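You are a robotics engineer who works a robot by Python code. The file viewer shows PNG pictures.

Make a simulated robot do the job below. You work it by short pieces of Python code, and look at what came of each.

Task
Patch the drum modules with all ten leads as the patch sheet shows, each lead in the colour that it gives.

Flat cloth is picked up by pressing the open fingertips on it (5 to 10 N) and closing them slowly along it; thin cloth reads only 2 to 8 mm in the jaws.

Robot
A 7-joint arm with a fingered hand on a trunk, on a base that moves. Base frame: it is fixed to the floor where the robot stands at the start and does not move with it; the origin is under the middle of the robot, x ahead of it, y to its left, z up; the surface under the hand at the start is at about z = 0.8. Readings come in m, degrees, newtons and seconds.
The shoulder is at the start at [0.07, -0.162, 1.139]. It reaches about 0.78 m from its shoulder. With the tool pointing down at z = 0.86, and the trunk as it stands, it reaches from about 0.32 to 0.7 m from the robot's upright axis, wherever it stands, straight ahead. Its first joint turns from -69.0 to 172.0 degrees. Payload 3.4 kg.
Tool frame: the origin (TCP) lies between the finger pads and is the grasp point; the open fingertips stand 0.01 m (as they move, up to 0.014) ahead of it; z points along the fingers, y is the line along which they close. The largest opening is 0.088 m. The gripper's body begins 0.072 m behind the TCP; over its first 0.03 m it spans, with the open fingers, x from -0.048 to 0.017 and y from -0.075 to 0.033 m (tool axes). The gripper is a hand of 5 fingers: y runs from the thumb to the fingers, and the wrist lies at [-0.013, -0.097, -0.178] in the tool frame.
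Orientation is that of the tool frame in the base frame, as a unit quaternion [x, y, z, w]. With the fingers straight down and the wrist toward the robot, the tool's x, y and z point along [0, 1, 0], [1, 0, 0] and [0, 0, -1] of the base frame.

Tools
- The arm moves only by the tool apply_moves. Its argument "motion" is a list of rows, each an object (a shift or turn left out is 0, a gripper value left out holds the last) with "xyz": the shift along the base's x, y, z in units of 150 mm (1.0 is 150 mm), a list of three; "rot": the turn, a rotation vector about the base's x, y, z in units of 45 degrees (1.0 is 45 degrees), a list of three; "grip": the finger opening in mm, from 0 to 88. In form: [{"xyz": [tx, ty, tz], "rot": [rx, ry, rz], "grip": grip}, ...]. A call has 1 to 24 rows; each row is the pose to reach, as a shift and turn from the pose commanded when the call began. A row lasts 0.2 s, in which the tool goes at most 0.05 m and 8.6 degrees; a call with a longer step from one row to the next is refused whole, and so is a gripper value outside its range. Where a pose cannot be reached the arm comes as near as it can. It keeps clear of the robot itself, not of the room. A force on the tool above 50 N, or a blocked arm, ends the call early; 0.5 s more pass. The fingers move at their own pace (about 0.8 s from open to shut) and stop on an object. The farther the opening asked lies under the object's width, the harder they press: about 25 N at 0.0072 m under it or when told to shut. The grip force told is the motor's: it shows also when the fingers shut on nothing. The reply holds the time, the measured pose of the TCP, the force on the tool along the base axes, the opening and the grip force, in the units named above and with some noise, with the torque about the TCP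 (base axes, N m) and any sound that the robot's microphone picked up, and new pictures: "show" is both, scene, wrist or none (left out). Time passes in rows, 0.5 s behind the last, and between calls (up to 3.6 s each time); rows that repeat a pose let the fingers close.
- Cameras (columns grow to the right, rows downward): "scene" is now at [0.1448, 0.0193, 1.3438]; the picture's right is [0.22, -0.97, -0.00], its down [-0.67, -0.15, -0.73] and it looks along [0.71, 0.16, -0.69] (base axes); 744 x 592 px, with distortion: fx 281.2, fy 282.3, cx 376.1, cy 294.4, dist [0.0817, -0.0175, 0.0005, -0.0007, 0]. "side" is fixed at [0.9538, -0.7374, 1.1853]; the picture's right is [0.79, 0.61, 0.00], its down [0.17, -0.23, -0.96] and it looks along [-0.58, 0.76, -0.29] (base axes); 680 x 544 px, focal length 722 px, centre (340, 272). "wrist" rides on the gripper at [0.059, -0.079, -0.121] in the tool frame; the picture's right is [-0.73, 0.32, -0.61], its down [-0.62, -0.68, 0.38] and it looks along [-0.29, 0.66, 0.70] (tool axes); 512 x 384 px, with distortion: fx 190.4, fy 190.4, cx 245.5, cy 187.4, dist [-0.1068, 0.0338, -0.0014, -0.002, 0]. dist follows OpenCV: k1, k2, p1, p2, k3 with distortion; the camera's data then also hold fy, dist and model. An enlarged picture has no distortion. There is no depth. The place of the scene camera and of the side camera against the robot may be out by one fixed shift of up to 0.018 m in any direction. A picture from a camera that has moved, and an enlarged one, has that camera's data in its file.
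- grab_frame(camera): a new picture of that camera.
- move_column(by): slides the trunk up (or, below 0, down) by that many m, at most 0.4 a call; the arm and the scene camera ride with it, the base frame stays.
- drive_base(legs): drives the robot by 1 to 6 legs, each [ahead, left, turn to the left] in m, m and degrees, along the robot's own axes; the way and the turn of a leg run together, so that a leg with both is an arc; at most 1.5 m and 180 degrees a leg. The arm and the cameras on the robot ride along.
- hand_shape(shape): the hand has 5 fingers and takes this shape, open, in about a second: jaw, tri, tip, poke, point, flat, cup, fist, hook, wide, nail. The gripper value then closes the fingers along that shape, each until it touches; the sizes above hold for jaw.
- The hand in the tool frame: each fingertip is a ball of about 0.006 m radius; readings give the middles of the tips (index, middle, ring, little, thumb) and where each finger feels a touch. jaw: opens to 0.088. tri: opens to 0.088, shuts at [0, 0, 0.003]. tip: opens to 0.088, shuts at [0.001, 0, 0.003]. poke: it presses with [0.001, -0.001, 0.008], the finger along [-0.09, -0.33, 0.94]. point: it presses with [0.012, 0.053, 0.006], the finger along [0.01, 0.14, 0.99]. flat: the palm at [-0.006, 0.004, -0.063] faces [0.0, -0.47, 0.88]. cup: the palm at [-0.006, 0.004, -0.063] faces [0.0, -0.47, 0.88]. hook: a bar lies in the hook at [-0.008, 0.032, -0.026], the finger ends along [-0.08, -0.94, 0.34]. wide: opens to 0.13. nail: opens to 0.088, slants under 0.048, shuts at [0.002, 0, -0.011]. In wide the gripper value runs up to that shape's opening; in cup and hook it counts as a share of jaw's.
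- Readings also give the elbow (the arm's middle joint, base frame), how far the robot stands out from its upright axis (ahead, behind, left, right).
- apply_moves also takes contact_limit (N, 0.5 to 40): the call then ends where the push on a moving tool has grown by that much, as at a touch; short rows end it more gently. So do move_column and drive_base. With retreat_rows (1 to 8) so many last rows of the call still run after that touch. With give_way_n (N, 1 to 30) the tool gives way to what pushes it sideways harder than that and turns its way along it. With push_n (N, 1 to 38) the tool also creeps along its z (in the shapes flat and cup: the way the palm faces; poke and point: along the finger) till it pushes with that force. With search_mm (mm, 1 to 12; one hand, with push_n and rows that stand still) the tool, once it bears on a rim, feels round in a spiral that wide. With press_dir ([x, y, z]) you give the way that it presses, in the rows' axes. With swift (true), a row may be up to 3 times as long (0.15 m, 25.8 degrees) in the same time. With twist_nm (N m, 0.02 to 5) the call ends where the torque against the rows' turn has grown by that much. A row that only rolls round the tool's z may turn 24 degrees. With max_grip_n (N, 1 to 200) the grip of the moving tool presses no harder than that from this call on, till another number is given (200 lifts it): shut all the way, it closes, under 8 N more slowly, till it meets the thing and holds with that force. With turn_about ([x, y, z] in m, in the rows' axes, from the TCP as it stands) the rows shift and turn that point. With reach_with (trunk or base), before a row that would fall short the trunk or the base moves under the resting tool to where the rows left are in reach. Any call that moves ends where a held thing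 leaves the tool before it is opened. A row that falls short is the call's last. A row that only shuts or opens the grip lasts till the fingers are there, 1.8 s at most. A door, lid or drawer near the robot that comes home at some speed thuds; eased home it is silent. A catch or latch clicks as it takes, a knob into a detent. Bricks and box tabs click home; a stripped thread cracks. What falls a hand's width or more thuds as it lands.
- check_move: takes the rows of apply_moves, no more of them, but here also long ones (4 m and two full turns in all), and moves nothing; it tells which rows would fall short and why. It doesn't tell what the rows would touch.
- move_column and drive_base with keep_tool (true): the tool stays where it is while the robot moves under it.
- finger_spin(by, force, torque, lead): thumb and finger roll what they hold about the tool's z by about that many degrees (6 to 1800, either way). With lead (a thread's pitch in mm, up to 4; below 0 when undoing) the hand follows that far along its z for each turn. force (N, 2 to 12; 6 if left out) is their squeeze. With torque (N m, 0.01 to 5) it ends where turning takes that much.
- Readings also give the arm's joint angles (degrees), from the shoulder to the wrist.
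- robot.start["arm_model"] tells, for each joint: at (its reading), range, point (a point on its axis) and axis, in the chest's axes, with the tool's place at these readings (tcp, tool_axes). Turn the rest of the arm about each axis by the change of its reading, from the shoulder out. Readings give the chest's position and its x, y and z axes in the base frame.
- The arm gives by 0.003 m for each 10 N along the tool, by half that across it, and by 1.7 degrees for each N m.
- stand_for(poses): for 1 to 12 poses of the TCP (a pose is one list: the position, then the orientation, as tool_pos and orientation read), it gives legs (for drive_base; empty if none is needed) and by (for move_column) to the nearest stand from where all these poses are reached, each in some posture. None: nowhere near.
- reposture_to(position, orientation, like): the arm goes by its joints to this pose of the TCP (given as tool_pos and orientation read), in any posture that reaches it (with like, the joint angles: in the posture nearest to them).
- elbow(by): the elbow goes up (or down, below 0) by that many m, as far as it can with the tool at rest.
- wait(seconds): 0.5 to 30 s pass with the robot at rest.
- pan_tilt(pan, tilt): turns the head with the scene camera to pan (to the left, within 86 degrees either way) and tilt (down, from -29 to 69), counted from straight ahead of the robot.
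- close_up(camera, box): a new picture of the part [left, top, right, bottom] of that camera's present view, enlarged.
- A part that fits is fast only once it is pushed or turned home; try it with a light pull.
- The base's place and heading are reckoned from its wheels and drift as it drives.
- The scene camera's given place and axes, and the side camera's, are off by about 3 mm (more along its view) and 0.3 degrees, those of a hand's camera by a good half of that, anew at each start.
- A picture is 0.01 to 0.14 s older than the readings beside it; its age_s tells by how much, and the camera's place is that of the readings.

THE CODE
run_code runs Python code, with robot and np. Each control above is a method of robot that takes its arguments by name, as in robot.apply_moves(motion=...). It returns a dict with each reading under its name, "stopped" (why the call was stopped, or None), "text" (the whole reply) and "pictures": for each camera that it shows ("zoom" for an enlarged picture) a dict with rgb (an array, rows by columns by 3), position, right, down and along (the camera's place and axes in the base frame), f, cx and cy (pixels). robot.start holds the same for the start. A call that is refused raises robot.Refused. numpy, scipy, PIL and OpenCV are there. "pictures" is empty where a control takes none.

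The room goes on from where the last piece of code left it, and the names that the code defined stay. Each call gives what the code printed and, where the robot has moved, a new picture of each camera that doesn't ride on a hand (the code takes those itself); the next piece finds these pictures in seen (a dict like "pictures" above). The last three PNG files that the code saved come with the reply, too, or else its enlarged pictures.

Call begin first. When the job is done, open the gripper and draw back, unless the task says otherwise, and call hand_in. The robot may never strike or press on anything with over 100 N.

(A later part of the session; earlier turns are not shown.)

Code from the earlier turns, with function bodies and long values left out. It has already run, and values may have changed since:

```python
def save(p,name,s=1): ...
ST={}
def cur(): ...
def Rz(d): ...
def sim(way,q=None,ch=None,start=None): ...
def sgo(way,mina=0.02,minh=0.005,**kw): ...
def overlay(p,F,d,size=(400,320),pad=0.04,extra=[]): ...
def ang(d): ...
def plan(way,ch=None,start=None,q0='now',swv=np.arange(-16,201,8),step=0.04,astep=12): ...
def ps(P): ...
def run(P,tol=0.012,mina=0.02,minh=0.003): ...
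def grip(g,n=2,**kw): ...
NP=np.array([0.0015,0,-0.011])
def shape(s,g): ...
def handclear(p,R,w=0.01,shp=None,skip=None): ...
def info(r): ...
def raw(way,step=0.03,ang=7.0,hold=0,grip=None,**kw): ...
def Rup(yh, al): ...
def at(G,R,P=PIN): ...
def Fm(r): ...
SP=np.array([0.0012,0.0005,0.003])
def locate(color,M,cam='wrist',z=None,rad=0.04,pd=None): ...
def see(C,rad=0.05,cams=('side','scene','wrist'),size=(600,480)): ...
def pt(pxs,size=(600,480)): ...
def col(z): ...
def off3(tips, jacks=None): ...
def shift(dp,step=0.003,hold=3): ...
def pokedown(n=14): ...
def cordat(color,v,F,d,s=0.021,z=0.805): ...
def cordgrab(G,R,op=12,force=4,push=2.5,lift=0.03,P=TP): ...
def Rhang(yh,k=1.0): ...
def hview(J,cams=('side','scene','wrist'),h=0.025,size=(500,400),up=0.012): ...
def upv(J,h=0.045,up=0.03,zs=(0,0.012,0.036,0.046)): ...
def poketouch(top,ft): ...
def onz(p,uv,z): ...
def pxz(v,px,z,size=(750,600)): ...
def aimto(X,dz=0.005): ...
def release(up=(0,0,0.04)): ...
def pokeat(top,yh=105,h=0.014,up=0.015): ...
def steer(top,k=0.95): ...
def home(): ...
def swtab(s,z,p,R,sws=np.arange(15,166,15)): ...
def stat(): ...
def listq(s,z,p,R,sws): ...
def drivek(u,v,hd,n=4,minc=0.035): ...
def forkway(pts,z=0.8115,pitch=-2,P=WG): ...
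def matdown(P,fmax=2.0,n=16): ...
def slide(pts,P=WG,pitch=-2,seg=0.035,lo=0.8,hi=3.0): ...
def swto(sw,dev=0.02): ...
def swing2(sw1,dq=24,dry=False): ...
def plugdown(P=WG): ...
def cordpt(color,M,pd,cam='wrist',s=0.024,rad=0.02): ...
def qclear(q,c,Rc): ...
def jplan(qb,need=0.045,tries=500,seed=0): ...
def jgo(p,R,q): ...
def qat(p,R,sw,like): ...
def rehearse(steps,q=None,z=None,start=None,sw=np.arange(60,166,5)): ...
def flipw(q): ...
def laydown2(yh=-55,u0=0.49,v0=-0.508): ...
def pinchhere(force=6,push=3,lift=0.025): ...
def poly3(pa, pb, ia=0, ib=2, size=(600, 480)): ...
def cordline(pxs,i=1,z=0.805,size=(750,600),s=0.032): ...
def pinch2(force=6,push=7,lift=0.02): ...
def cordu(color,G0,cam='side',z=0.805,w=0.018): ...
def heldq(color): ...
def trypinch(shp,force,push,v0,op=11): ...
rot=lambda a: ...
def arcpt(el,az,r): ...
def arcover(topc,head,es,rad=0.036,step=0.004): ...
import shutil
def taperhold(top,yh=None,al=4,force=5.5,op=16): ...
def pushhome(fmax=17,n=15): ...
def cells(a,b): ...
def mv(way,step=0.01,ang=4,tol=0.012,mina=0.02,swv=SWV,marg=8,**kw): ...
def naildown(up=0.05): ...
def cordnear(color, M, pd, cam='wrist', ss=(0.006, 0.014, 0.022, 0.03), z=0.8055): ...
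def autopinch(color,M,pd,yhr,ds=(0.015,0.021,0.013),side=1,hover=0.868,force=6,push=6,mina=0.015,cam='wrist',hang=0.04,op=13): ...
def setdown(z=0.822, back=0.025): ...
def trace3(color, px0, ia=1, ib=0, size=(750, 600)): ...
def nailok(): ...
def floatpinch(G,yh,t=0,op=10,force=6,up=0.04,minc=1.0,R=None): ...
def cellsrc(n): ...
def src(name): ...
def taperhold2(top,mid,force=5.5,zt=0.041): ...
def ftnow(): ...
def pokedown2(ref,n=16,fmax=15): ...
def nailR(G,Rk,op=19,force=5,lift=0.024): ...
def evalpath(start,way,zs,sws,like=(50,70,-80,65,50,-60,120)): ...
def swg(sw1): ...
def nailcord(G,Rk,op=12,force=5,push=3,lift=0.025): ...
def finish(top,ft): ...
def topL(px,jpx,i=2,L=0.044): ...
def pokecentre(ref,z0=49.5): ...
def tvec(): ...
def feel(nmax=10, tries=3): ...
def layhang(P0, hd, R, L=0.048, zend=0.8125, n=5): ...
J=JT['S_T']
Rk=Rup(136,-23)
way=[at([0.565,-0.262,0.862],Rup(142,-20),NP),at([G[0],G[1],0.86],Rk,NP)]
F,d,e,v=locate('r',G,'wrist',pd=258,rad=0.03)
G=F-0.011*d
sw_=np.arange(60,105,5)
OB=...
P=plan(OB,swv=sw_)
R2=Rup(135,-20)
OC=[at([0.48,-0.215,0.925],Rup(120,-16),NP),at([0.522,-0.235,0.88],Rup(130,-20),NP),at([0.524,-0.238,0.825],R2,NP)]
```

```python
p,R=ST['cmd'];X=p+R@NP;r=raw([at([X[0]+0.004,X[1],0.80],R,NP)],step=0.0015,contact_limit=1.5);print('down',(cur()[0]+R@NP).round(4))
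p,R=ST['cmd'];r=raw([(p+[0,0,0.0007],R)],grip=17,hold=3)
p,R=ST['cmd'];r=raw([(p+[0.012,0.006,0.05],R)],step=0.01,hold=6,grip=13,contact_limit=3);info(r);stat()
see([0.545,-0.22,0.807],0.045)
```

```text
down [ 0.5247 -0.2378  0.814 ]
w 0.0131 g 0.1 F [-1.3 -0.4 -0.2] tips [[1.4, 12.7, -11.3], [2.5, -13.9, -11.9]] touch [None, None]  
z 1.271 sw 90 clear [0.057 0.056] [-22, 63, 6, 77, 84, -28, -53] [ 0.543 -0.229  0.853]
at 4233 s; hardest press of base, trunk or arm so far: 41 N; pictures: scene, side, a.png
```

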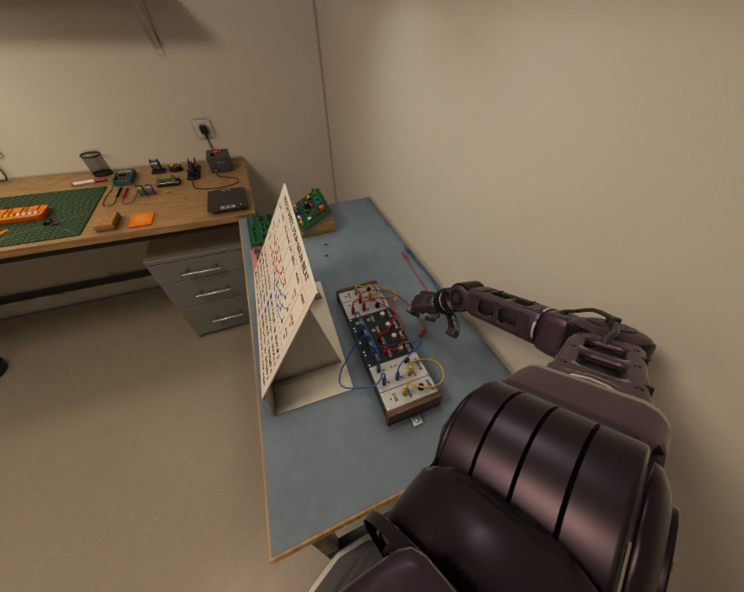

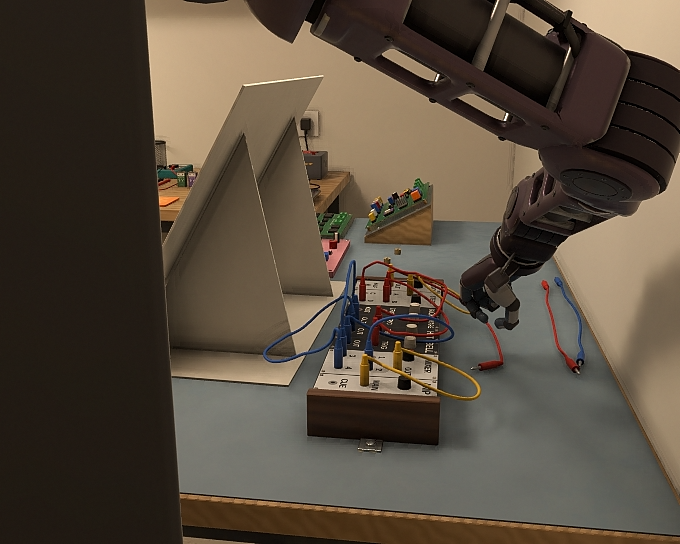

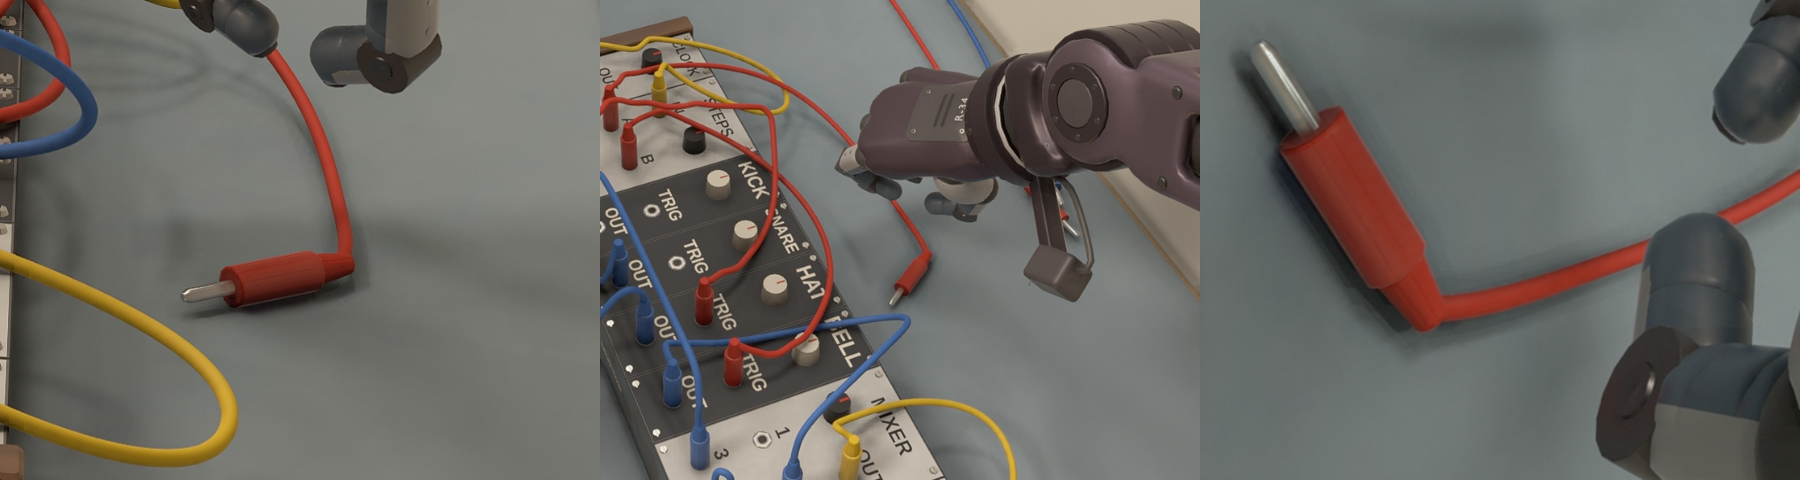

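```python
v=ST['vs'][2];Tq=pxz(v,(236,313),0.807,(600,480));K1=pxz(v,(335,289),0.8058,(600,480));dv=(K1-Tq)*[1,1,0];dv/=np.linalg.norm(dv);print(Tq,ang(dv),pt([(350,263),(929,256),(1436,313)]))
G=Tq+0.0085*dv;Rk=Rup(156,-19);s=sim([at([G[0],G[1],0.84],Rk,NP),at([G[0],G[1],0.805],Rk,NP)]);print(s,handclear(*at([G[0],G[1],0.807],Rk,NP),0.012,'nail'))
sgo([at([G[0],G[1],0.85],Rk,NP)],step=0.008,ang=3,quiet=True,grip=12)
nailcord(G,Rk,op=12);a=heldq('r');print(a);assert a>100
p,R=ST['cmd'];X=p+R@NP;raw([at([X[0]-0.005,X[1],0.868],R,NP)],step=0.006,hold=4);stat()
see(cur()[0]+R@NP+[-0.005,-0.008,-0.022],0.04)
R2=Rup(112,-17)
CA=[at([0.54,-0.225,0.925],Rup(142,-18),NP),at([0.50,-0.22,0.955],Rup(128,-17),NP),at([0.43,-0.212,0.955],R2,NP),at([0.408,-0.212,0.93],R2,NP),at([0.408,-0.212,0.888],R2,NP)]
rehearse([CA],sw=np.arange(60,105,5))
```

```text
[ 0.554  -0.2359  0.807 ] 87.33913761427527 (array([ 0.5546, -0.2376,  0.809 ]), array([1.3, 0.4, 1. ]))
{'q': array([   8.,   52.,    2.,   36.,  103.,  -55., -116.]), 'arm': 0.026, 'hand': 0.033, 'marg': 26, 'err': 0.0, 'jump': 17, 'sw': 67} [(-2.4, 'mat', [2, 10, -10]), (30.3, 'case', [4, 39, -25]), (33.5, 'wall', [-13, -97, -178])]
touch [ 0.5552 -0.2272  0.8108] True
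w 0.0120 g 0.1 F [ 0.2 -0.7  1.4] tips [[1.7, 11.5, -9.8], [2.4, -11.9, -11.3]] touch [[4.9, 9.1, -4.1], None]  stopped in row 7: the force on the tool changed by as much as was asked; the commanded pose now lies on the row's line, as far along as the tool got
w 0.0000 g 4.7 F [ 0.5 -0.3  2.6] tips [[2.6, 4.5, -9.5], [2.1, -7.9, -11.0]] touch [[5.7, 1.0, -3.6], None]  
w 0.0000 g 2.8 F [ 0.3  0.4 -1. ] tips [[4.0, 4.6, -10.2], [2.5, -7.7, -10.7]] touch [None, None]  
3002
z 1.271 sw 75 clear [0.03 0.06] [-9, 59, 9, 59, 102, -52, -99] [ 0.553 -0.223  0.856]
  sim {'q': array([ -1.,  56., -11.,  97.,  27., -53.,  19.]), 'arm': 0.038, 'hand': 0.066, 'marg': 23, 'err': 0.0, 'jump': 17, 'sw': 72} 
  plan {'ok': True, 'cost': 3.7, 'arm': 0.056, 'hand': 0.043, 'self': 0.161, 'marg': 17, 'jump': 20, 'q0': array([-14.,  57.,  19.,  70.,  91., -52., -81.]), 'q1': array([ -2.,  51.,  -5.,  97.,  26., -56.,  13.])}
at 4247 s; hardest press of base, trunk or arm so far: 41 N; pictures: scene, side, a.png
```

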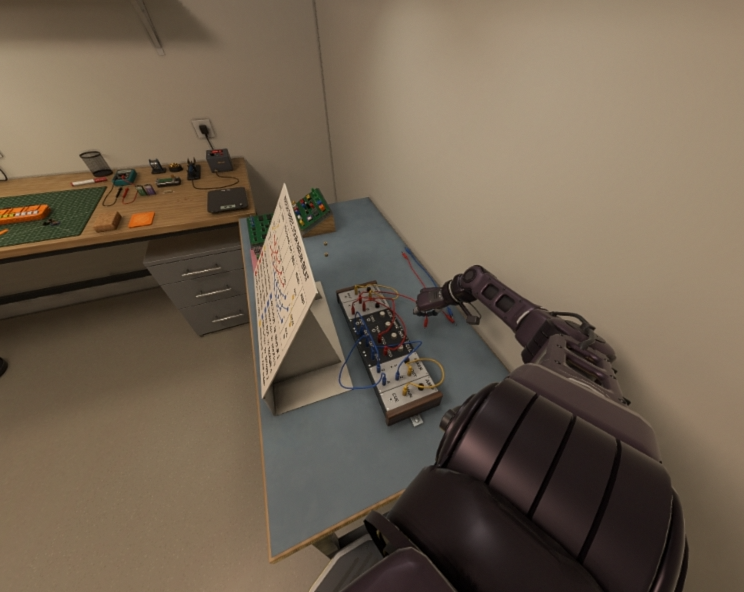

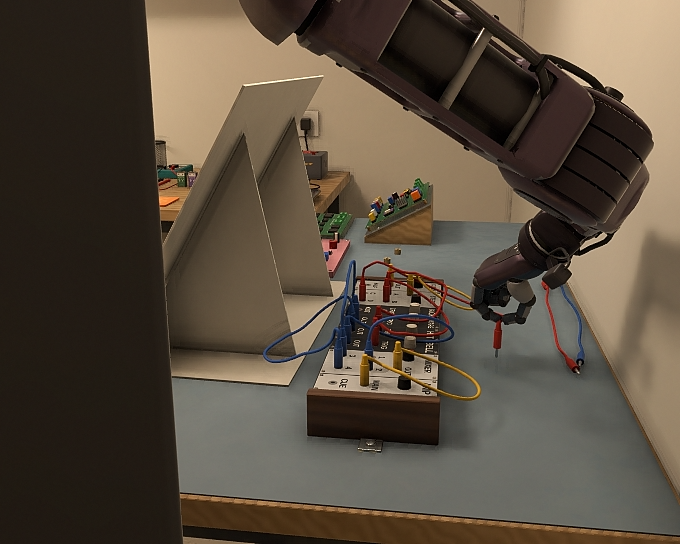

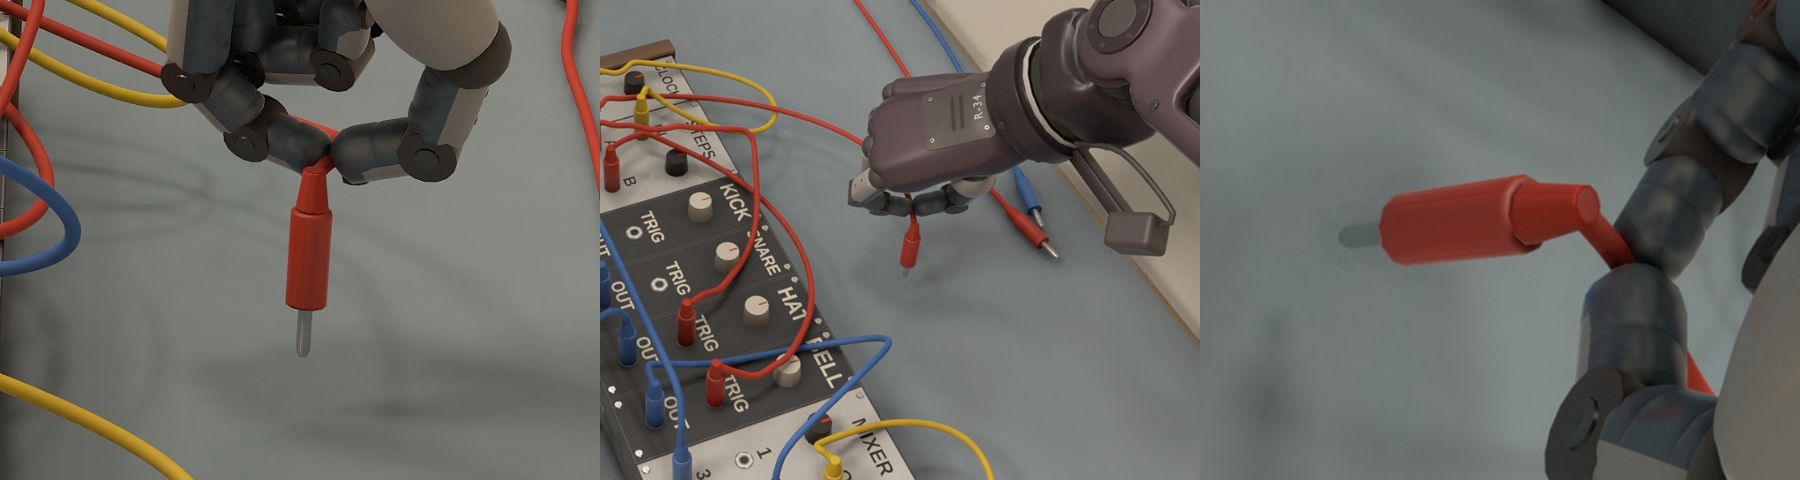

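```python
X,e=pt([(303,357),(905,277),(1340,238)]);p,R=cur();offN=(X-p-R@NP)@R;print(X,e,offN);off=X-p-R@NP
R2=Rup(112,-17);o2=Rz(112-156)@off if False else R2@offN;print(o2)
CA=[at([0.54,-0.225,0.925],Rup(142,-18),NP),at([0.50,-0.21,0.965],Rup(128,-17),NP),at([0.43,-0.175,0.975],R2,NP),at([0.395,-0.14,0.975],Rup(106,-12),NP),at([0.405,-0.195,0.965],R2,NP)]
G1=J+[0,0,0.012]-o2
CB=[at([G1[0],G1[1],0.945],R2,NP),at(G1,R2,NP)]
s=sim(CA+CB);print(s)
mv(CA,step=0.01,swv=np.arange(60,100,5));print(heldq('r'));stat()
sgo(CB,step=0.006,hold=5,quiet=True,contact_limit=3);stat();hview(J,h=0.035,up=0.024)
```

```text
[ 0.5475 -0.2427  0.8175] [0.9 0.7 0.8] [ 0.0304 -0.0023  0.0411]
[-0.0149 -0.0086 -0.0482]
{'q': array([  0.,  61., -13.,  98.,  30., -53.,  22.]), 'arm': 0.039, 'hand': 0.067, 'marg': 16, 'err': 0.0, 'jump': 18, 'sw': 77}
1231
z 1.270 sw 75 clear [0.085 0.109] [6, 65, -11, 103, 36, -62, 21] [ 0.41  -0.193  0.954]
z 1.270 sw 76 clear [0.088 0.088] [0, 61, -12, 99, 31, -54, 22] [ 0.418 -0.206  0.898]
side [247 361] scene [251 306] wrist [147 217]
at 4258 s; hardest press of base, trunk or arm so far: 41 N; pictures: scene, side, a.png
```

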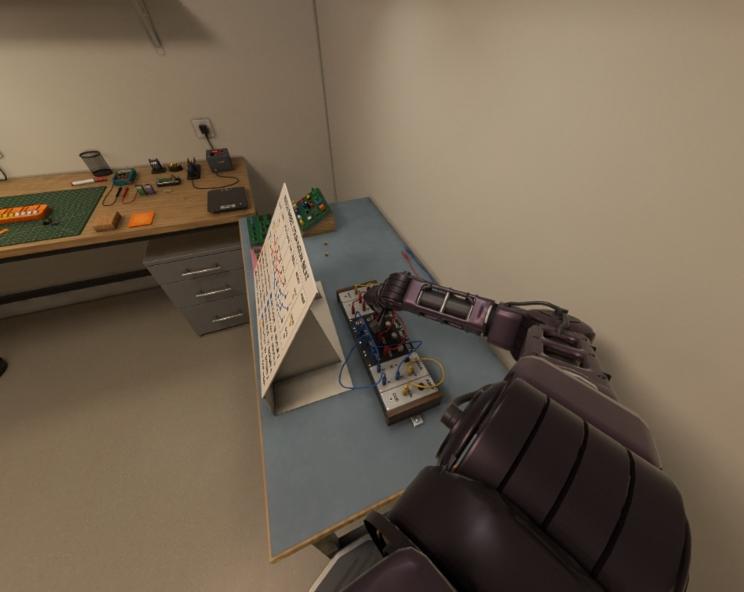

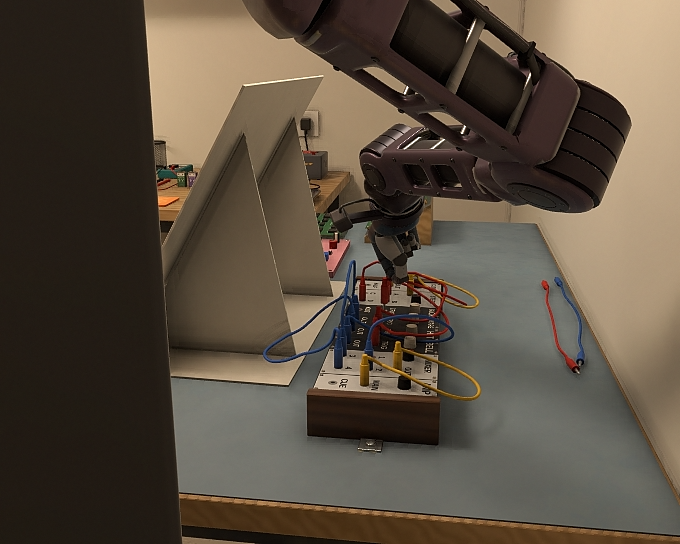

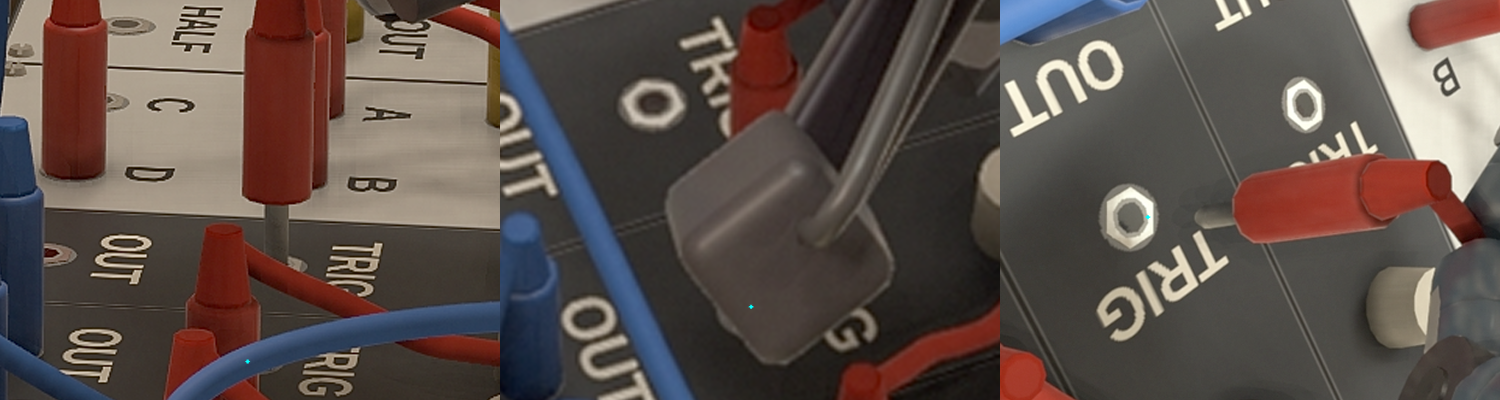

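```python
d=off3([(275,297),None,(197,216)],[(250,361),None,(129,217)])
p,R=ST['cmd'];tipT_=(J+d-p)@R;R1=Rup(97,-17)
r=sgo([(J+[0,0,d[2]]-R1@tipT_,R1),(J+[0,0,0.003]-R1@tipT_,R1)],step=0.003,ang=3,hold=5,quiet=True,contact_limit=3);stat();hview(J,h=0.02,up=0.01)
```

```text
tip - jack [3.3 5.  8.1] [0.4 0.4]
z 1.270 sw 68 clear [0.106 0.085] [2, 55, -11, 101, 20, -68, 35] [ 0.417 -0.214  0.893]
side [248 317] scene [250 277] wrist [172 212]
at 4261 s; hardest press of base, trunk or arm so far: 41 N; pictures: scene, side, a.png
```

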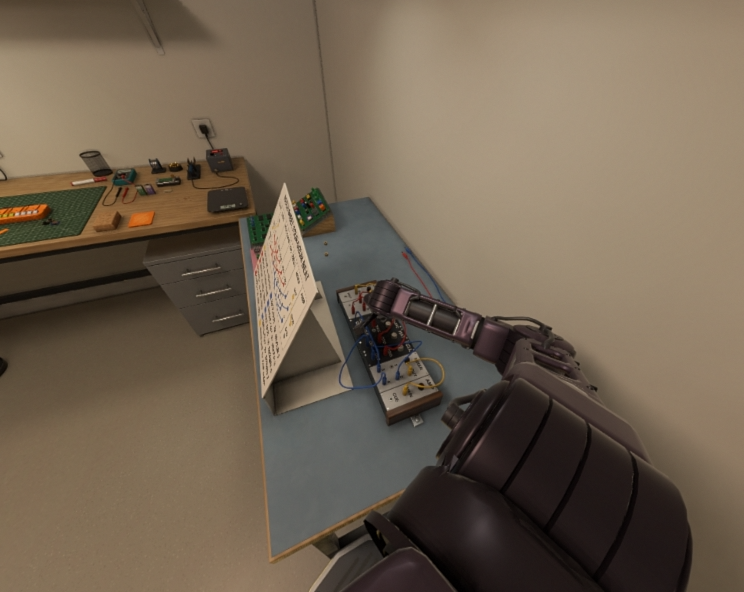

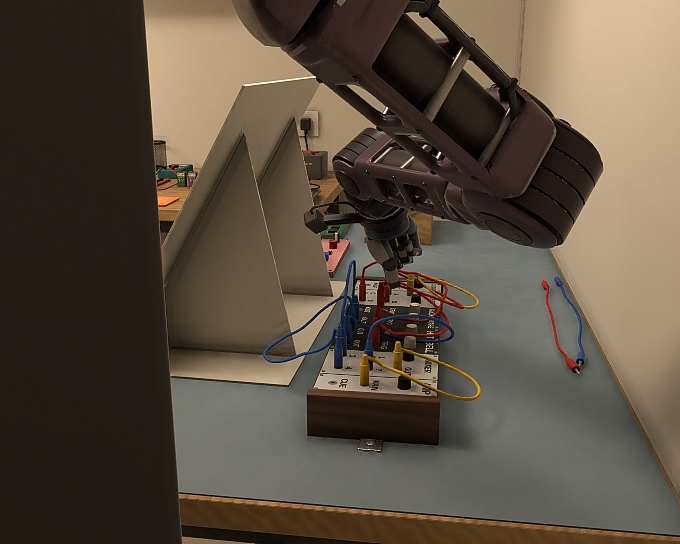

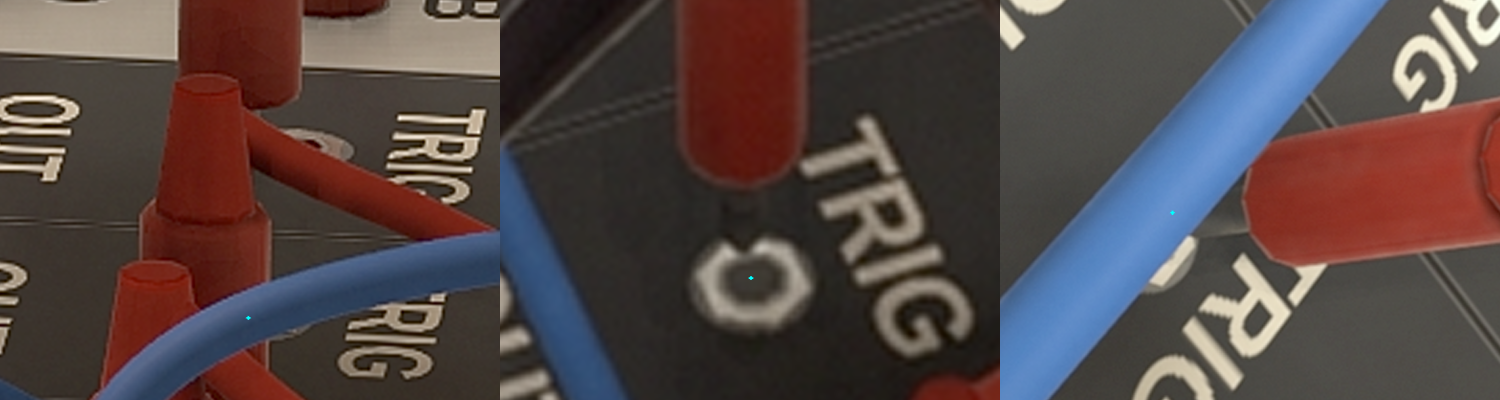

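```python
d=off3([(238,259),(243,253),None],[(252,317),(251,283),None]);d2=off3([(238,259),(243,253),(160,222)],[(252,317),(251,283),(148,233)])
d=0.5*(d+d2);shift([-d[0],-d[1],0.0008-d[2]],step=0.0015,hold=5);hview(J,h=0.016,up=0.007)
```

```text
tip - jack [-1.1 -0.8  5.2] [0.1 0.1]
tip - jack [-1.3 -1.   5. ] [0.3 0.5 0.8]
side [248 303] scene [250 268] wrist [181 211]
at 4263 s; hardest press of base, trunk or arm so far: 41 N; pictures: scene, side, a.png
```

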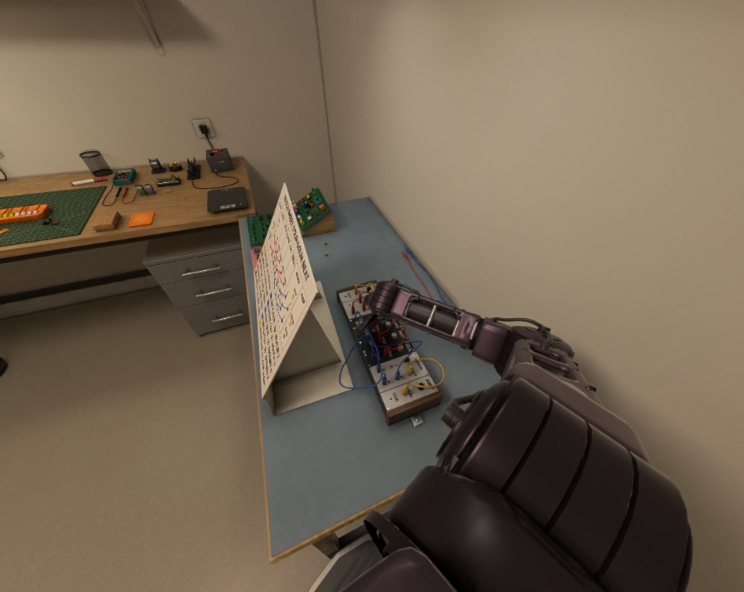

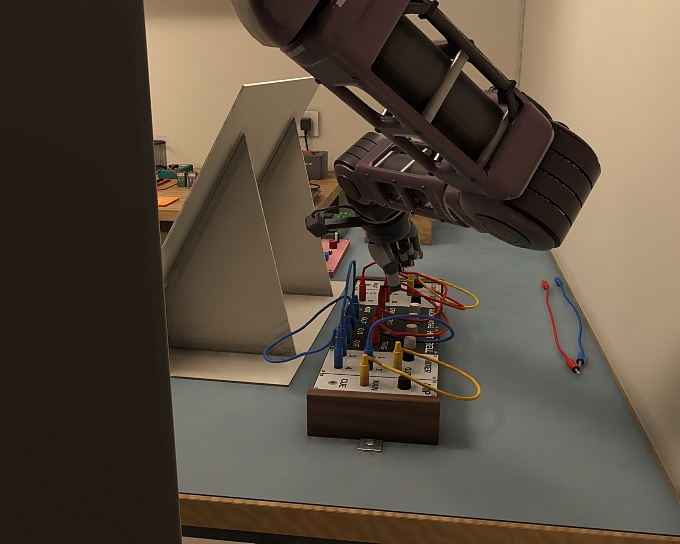

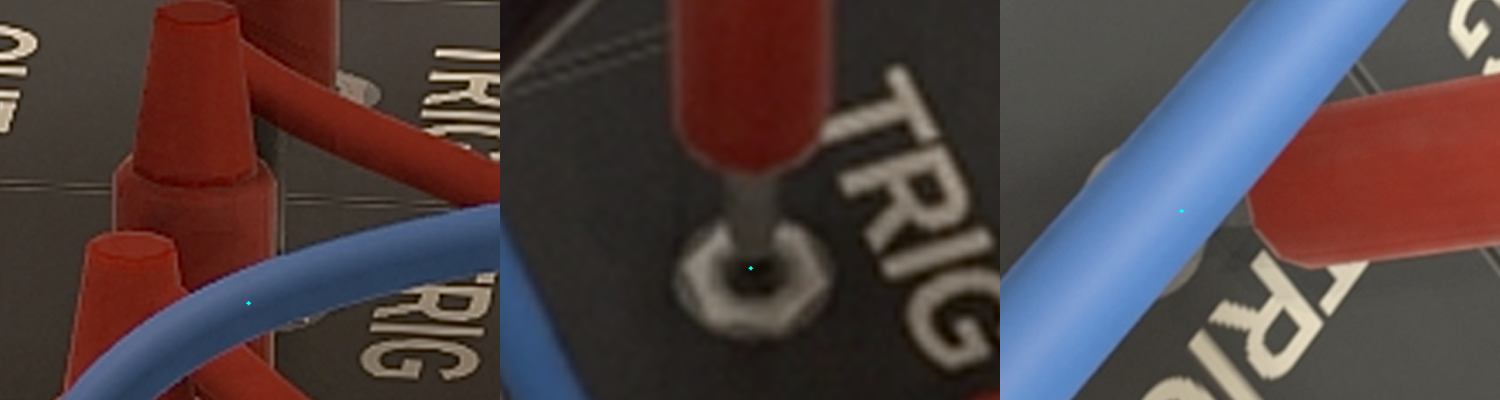

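```python
p,R=ST['cmd'];p=p+[-0.0003,-0.0004,0];r=raw([(p+[0,0,-0.005],R)],step=0.0017,hold=2);print(Fm(r).round(2))
for k in (1,2,3):
    r=raw([(p+[0,0,-0.005-0.0015*k],R)],step=0.0008,hold=2);f=Fm(r);print(f.round(2))
    if f[2]>2.5: break
info(r);print((cur()[0]+R@NP-J).round(4));upv(J,h=0.04,up=0.03)
```

```text
[-0.3  -0.19  0.1 ]
[-0.14 -0.15  0.37]
[-0.31 -0.1   0.07]
[-0.39  0.3   1.03]
w 0.0000 g 2.7 F [ 0.  -0.5  0.9] tips [[4.0, 4.6, -10.2], [2.5, -7.7, -10.7]] touch [None, None]  
[0.0123 0.0017 0.04  ]
side [247 376] scene [251 316] wrist [129 219]
at 4267 s; hardest press of base, trunk or arm so far: 41 N; pictures: scene, side, a.png
```

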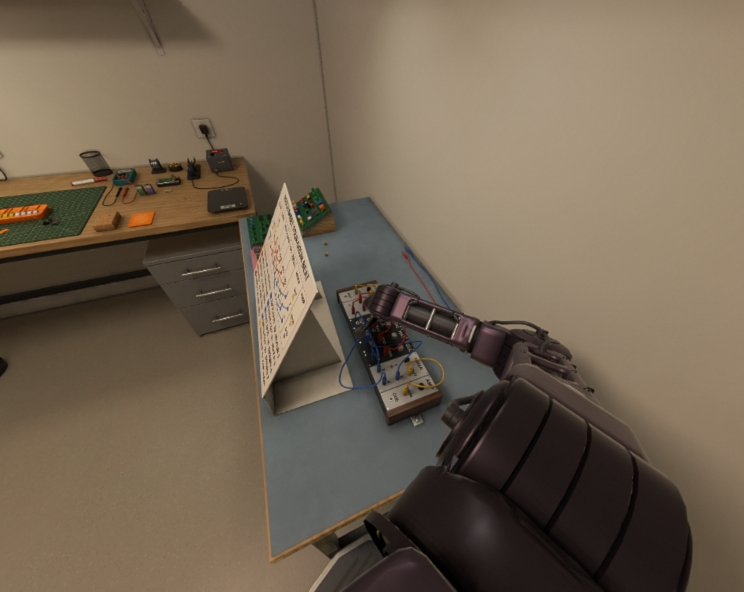

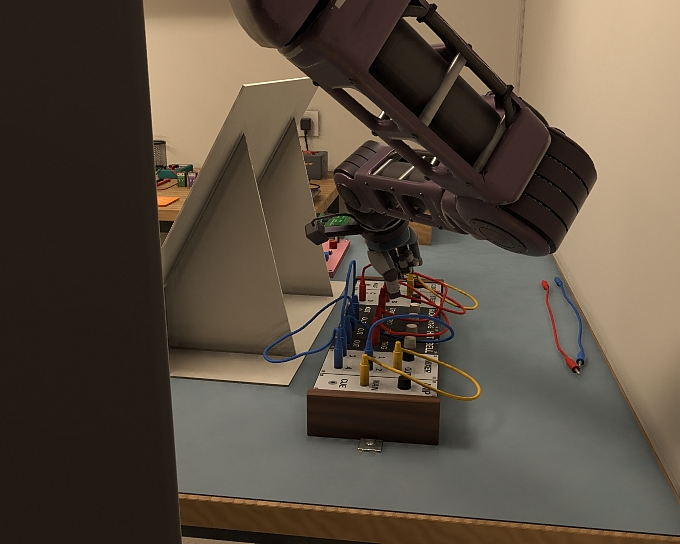

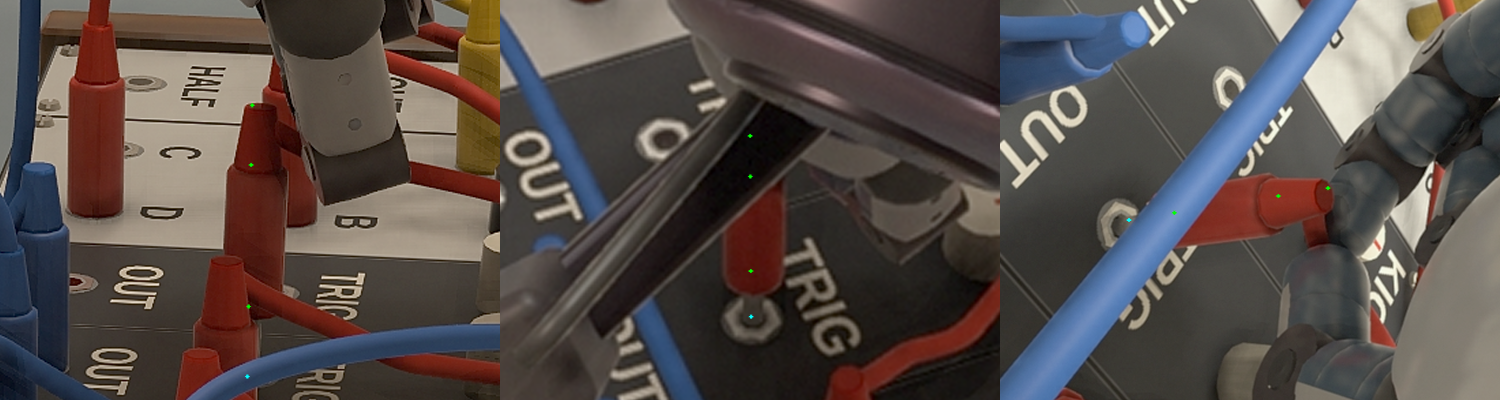

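```python
p,R=ST['cmd'];fs=[]
for k in range(1,6):
    r=raw([(p+[-0.0005*k,-0.0002*k,-0.0013*k],R)],step=0.0008,hold=2);f=Fm(r);fs.append(f[2]);print(f.round(2),r.get('touch'))
    if f[2]>3 or (k>1 and f[2]<max(fs)-0.9): break
print((cur()[0]+R@NP-J).round(4));upv(J,h=0.04,up=0.03);shutil.copy('a.png','b.png')
shift([0.0005,0,0.0012*k+0.002],step=0.0012,hold=1)
for w in (3.2,6.4,10,14): r=grip(w,1)
info(r);upv(J,h=0.04,up=0.03)
```

```text
[-0.25  0.12  0.78] None
[-0.32  0.05  1.12] None
[-0.25 -0.51  1.49] None
[0.43 0.21 1.55] None
[-0.24 -0.44  2.32] None
[0.0096 0.0001 0.0358]
side [247 376] scene [251 316] wrist [124 218] 
w 0.0125 g 0.1 F [0.5 0.1 0.3] tips [[1.8, 12.9, -9.8], [1.9, -13.4, -10.6]] touch [None, None]  
side [247 376] scene [251 316] wrist [127 219]
at 4276 s; hardest press of base, trunk or arm so far: 41 N; pictures: scene, side, b.png, a.png
```

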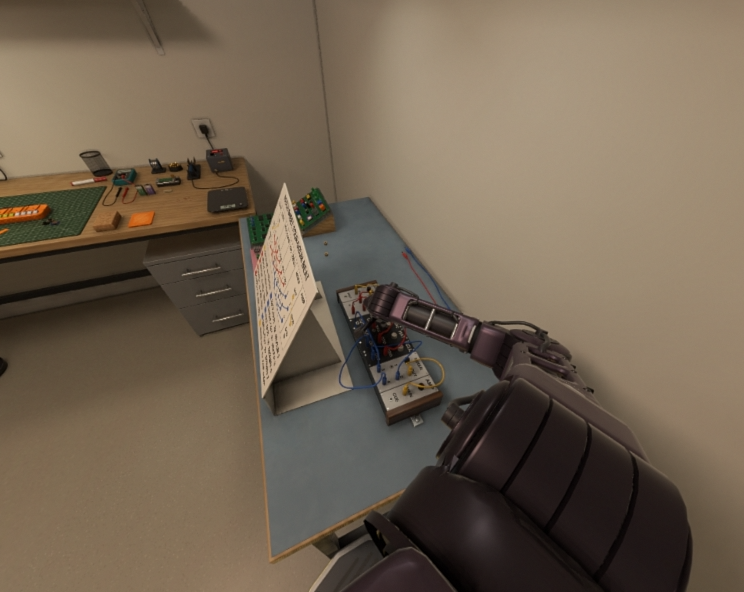

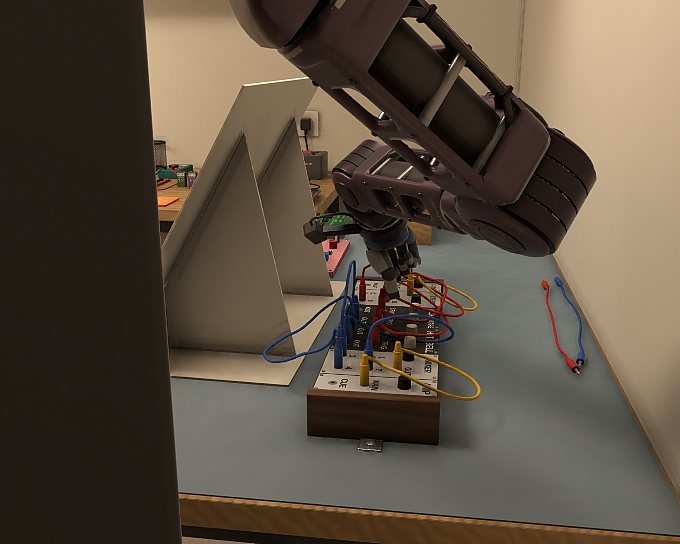

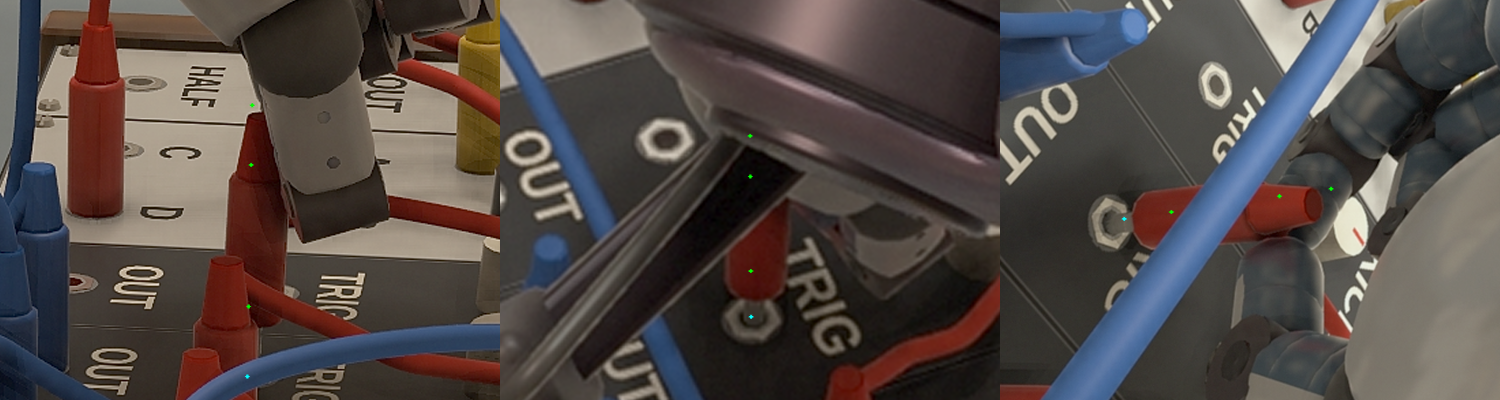

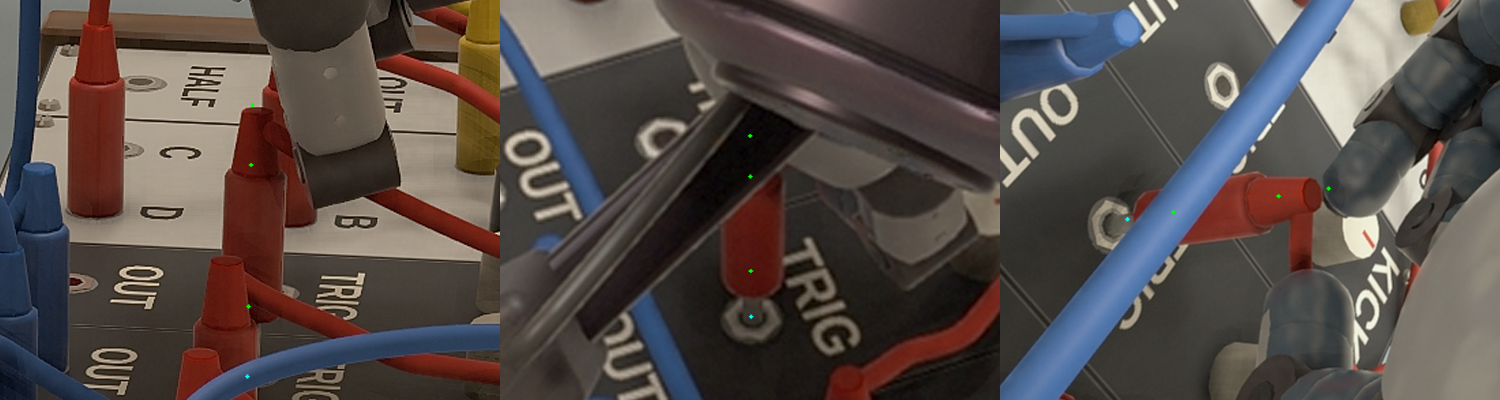

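```python
p,R=ST['cmd'];r=raw([(p+[0,0,0.012],R)],step=0.002,hold=0,contact_limit=2.5,grip=16);r=shift([0,0,0.035],step=0.006,hold=1)
shape('tri',15);R_=Rup(92,0)
mv([at(J+[0,0,0.088],R_,SP),at(J+[0,0,0.061],R_,SP)],step=0.006,hold=3,contact_limit=3,swv=np.arange(60,100,5));stat();info(ST['r']);upv(J,h=0.042,up=0.034,zs=(0,0.035,0.045))
```

```text
z 1.271 sw 66 clear [0.099 0.1  ] [-2, 55, -2, 102, 34, -63, 38] [ 0.401 -0.216  0.911]
w 0.0139 g 0.0 F [ 0.2 -0.5  1. ] tips [[7.6, 12.5, 3.4], [-7.3, 12.8, 4.2], [-0.3, -13.4, 1.3]] touch [None, None, None]  
side [247 390] scene [251 325] wrist [161 239]
at 4286 s; hardest press of base, trunk or arm so far: 41 N; pictures: scene, side, a.png
```

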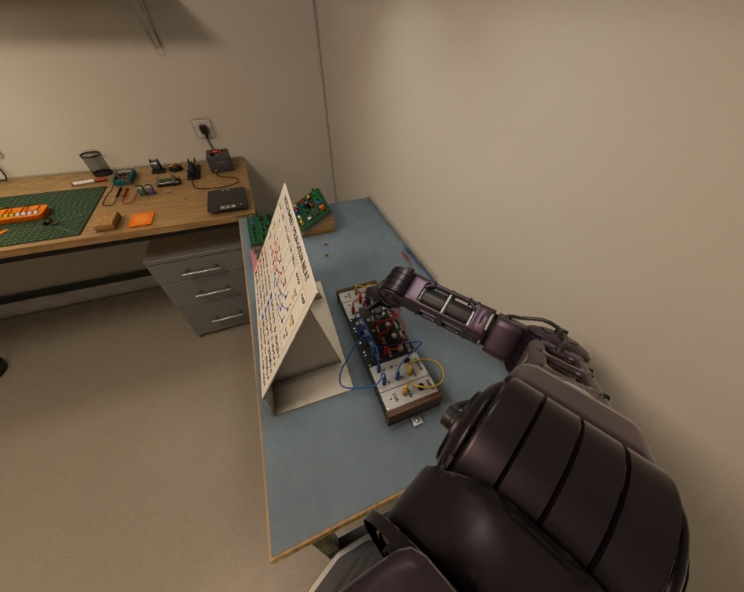

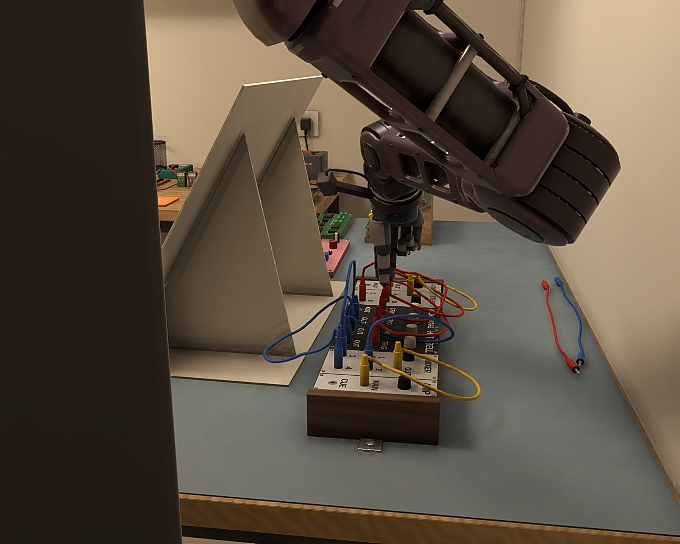

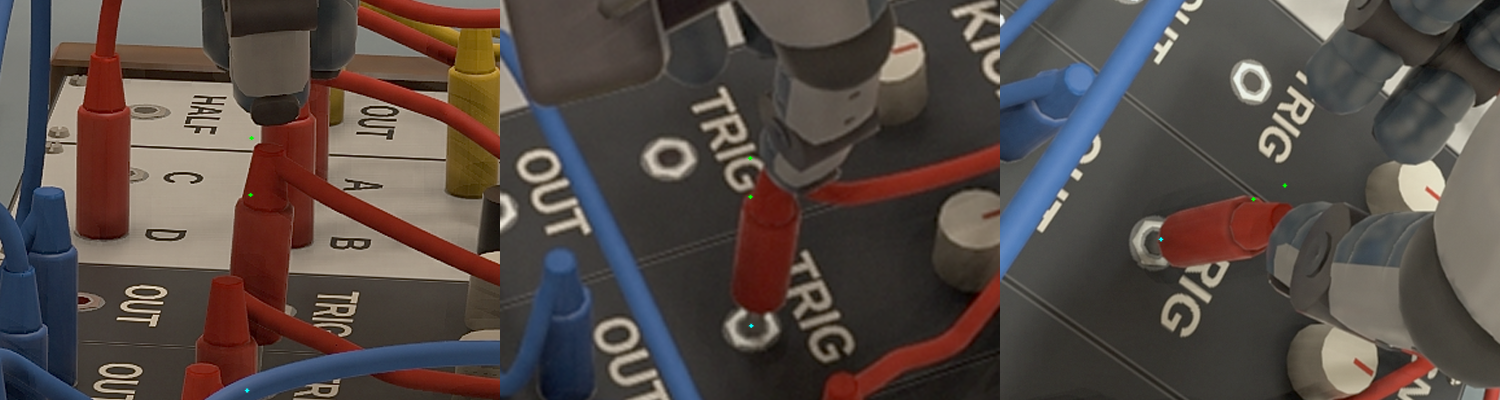

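```python
jk=[(250,390),(251,329),(152,243)]
sh=off3([(264,206),(272,207),(243,222)],jk);top=sh*(0.0448/np.linalg.norm(sh));print(top*1e3)
fi=off3([(235,45),(193,55),(343,80)],jk);ft=off3([(272,88),(297,160),(305,240)],jk)
def midnow(fi,ft):
    r=ST['r'];p,R=cur();tp=np.array(r['fingertips']);err=0.5*((fi-(p+R@tp[0]-J))+(ft-(p+R@tp[4]-J)));print('err',(err*1e3).round(1));return p+R@np.array([0.0004,-0.0005,0.003])-J+err
mid=midnow(fi,ft);d=np.r_[top[:2]*0.92,top[2]-0.004]-mid;print(d*1e3)
p,R=ST['cmd'];r=raw([(p+[d[0],d[1],0],R),(p+d,R)],step=0.002,hold=2,contact_limit=3);info(r);upv(J,h=0.036,up=0.03,zs=(0,0.035,0.045))
```

```text
tip - jack [ 2.3 -2.3 33.9] [0.3 0.8 0.5]
[ 3.0322 -2.9607 44.5991]
tip - jack [-4.1 15.8 56.8] [1. 0. 1.]
tip - jack [  3.5 -10.9  56.9] [0.3 0.8 0.7]
err [ 1.3  3.9 -3.4]
[ -0.1925  -5.2145 -15.6096]
w 0.0139 g 0.0 F [ 0.2  0.2 -1. ] tips [[7.6, 12.5, 3.4], [-7.3, 12.8, 4.2], [-0.3, -13.4, 1.3]] touch [None, None, None]  
side [246 396] scene [251 329] wrist [150 246]
at 4289 s; hardest press of base, trunk or arm so far: 41 N; pictures: scene, side, a.png
```

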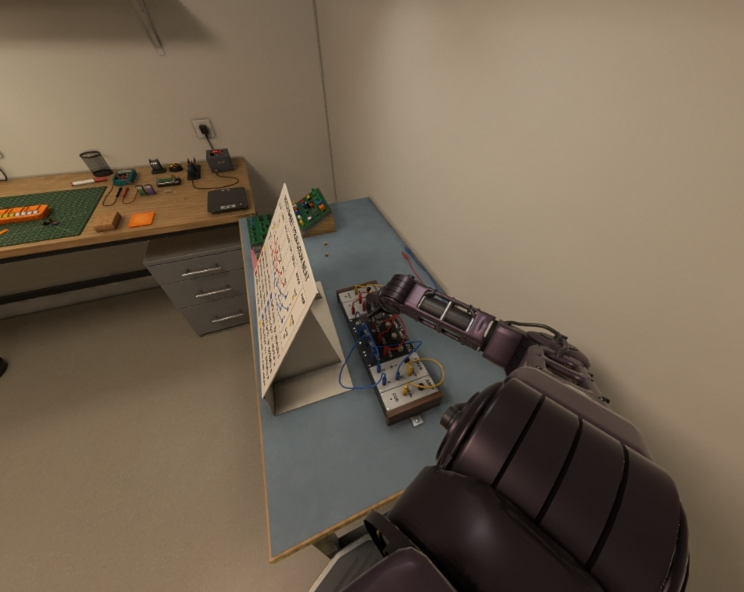

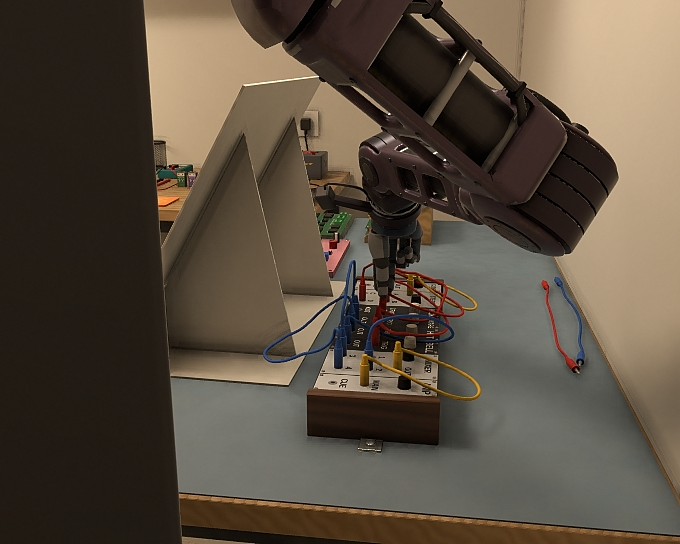

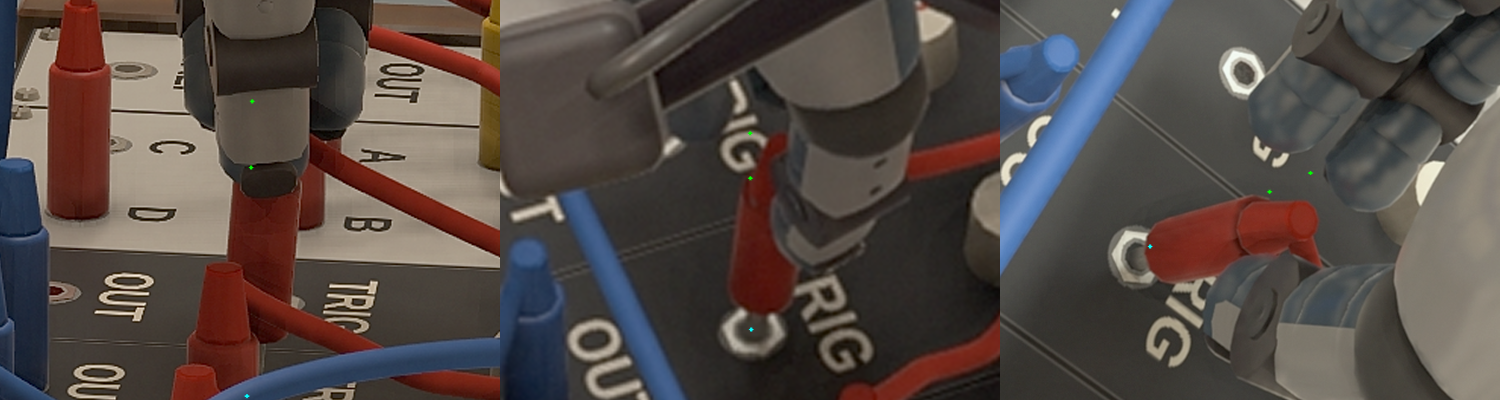

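```python
r=grip(0,8,max_grip_n=5.5);info(r);t=r.get('touch') or [None]*5
if t[4] is not None:
    r=shift([-top[0]*0.92,-top[1]*0.92,0.0003],step=0.0012,hold=2);info(r)
    s=pushhome(fmax=16,n=16);print(s)
upv(J,h=0.035,up=0.022,zs=(0,0.024,0.034))
```

```text
w 0.0000 g 2.7 F [-0.7  0.4  1. ] tips [[6.4, -1.8, 2.7], [-8.0, 2.2, 4.0], [0.4, -4.9, 2.9]] touch [None, [-2.9, 3.0, 3.9], [1.2, -2.0, 3.4]]  
w 0.0000 g 2.8 F [0.4 0.7 0.9] tips [[6.4, -1.8, 2.7], [-8.0, 2.2, 4.0], [0.4, -4.9, 2.9]] touch [None, [-2.9, 2.4, 3.1], [1.4, -2.0, 3.2]]  
h 44.5 F [-0.1  0.4  2.2]  | h 43.5 F [-0.  -0.1  2.5]  | h 40.3 F [-0.2  0.1  2.4]  | h 39.8 F [ 0.5 -0.9  4.5]  | h 39.0 F [-0.3 -0.6  4.9]  | h 37.6 F [ 0.1 -1.2  7.3]  | h 37.6 F [ 0.4 -0.4  7.8]  | h 36.3 F [ 0.1 -0.9  9.6]  | h 34.9 F [ 0.8 -1.6 10.3]  | h 34.8 F [ 1.2 -2.4 11.9]  | h 34.4 F [ 1.3 -2.9 13.4]  | h 33.4 F [ 1.  -3.7 16.9]  | 
w 0.0000 g 5.2 F [ 0.9 -2.8 17.4] tips [[6.3, -2.3, 2.4], [-7.5, 3.7, 3.5], [1.3, -4.3, 2.4]] touch [None, [-4.3, 3.3, 7.6], [0.9, -0.7, 2.7]]  
False
side [247 348] scene [251 298] wrist [170 236]
at 4306 s; hardest press of base, trunk or arm so far: 41 N; pictures: scene, side, a.png
```

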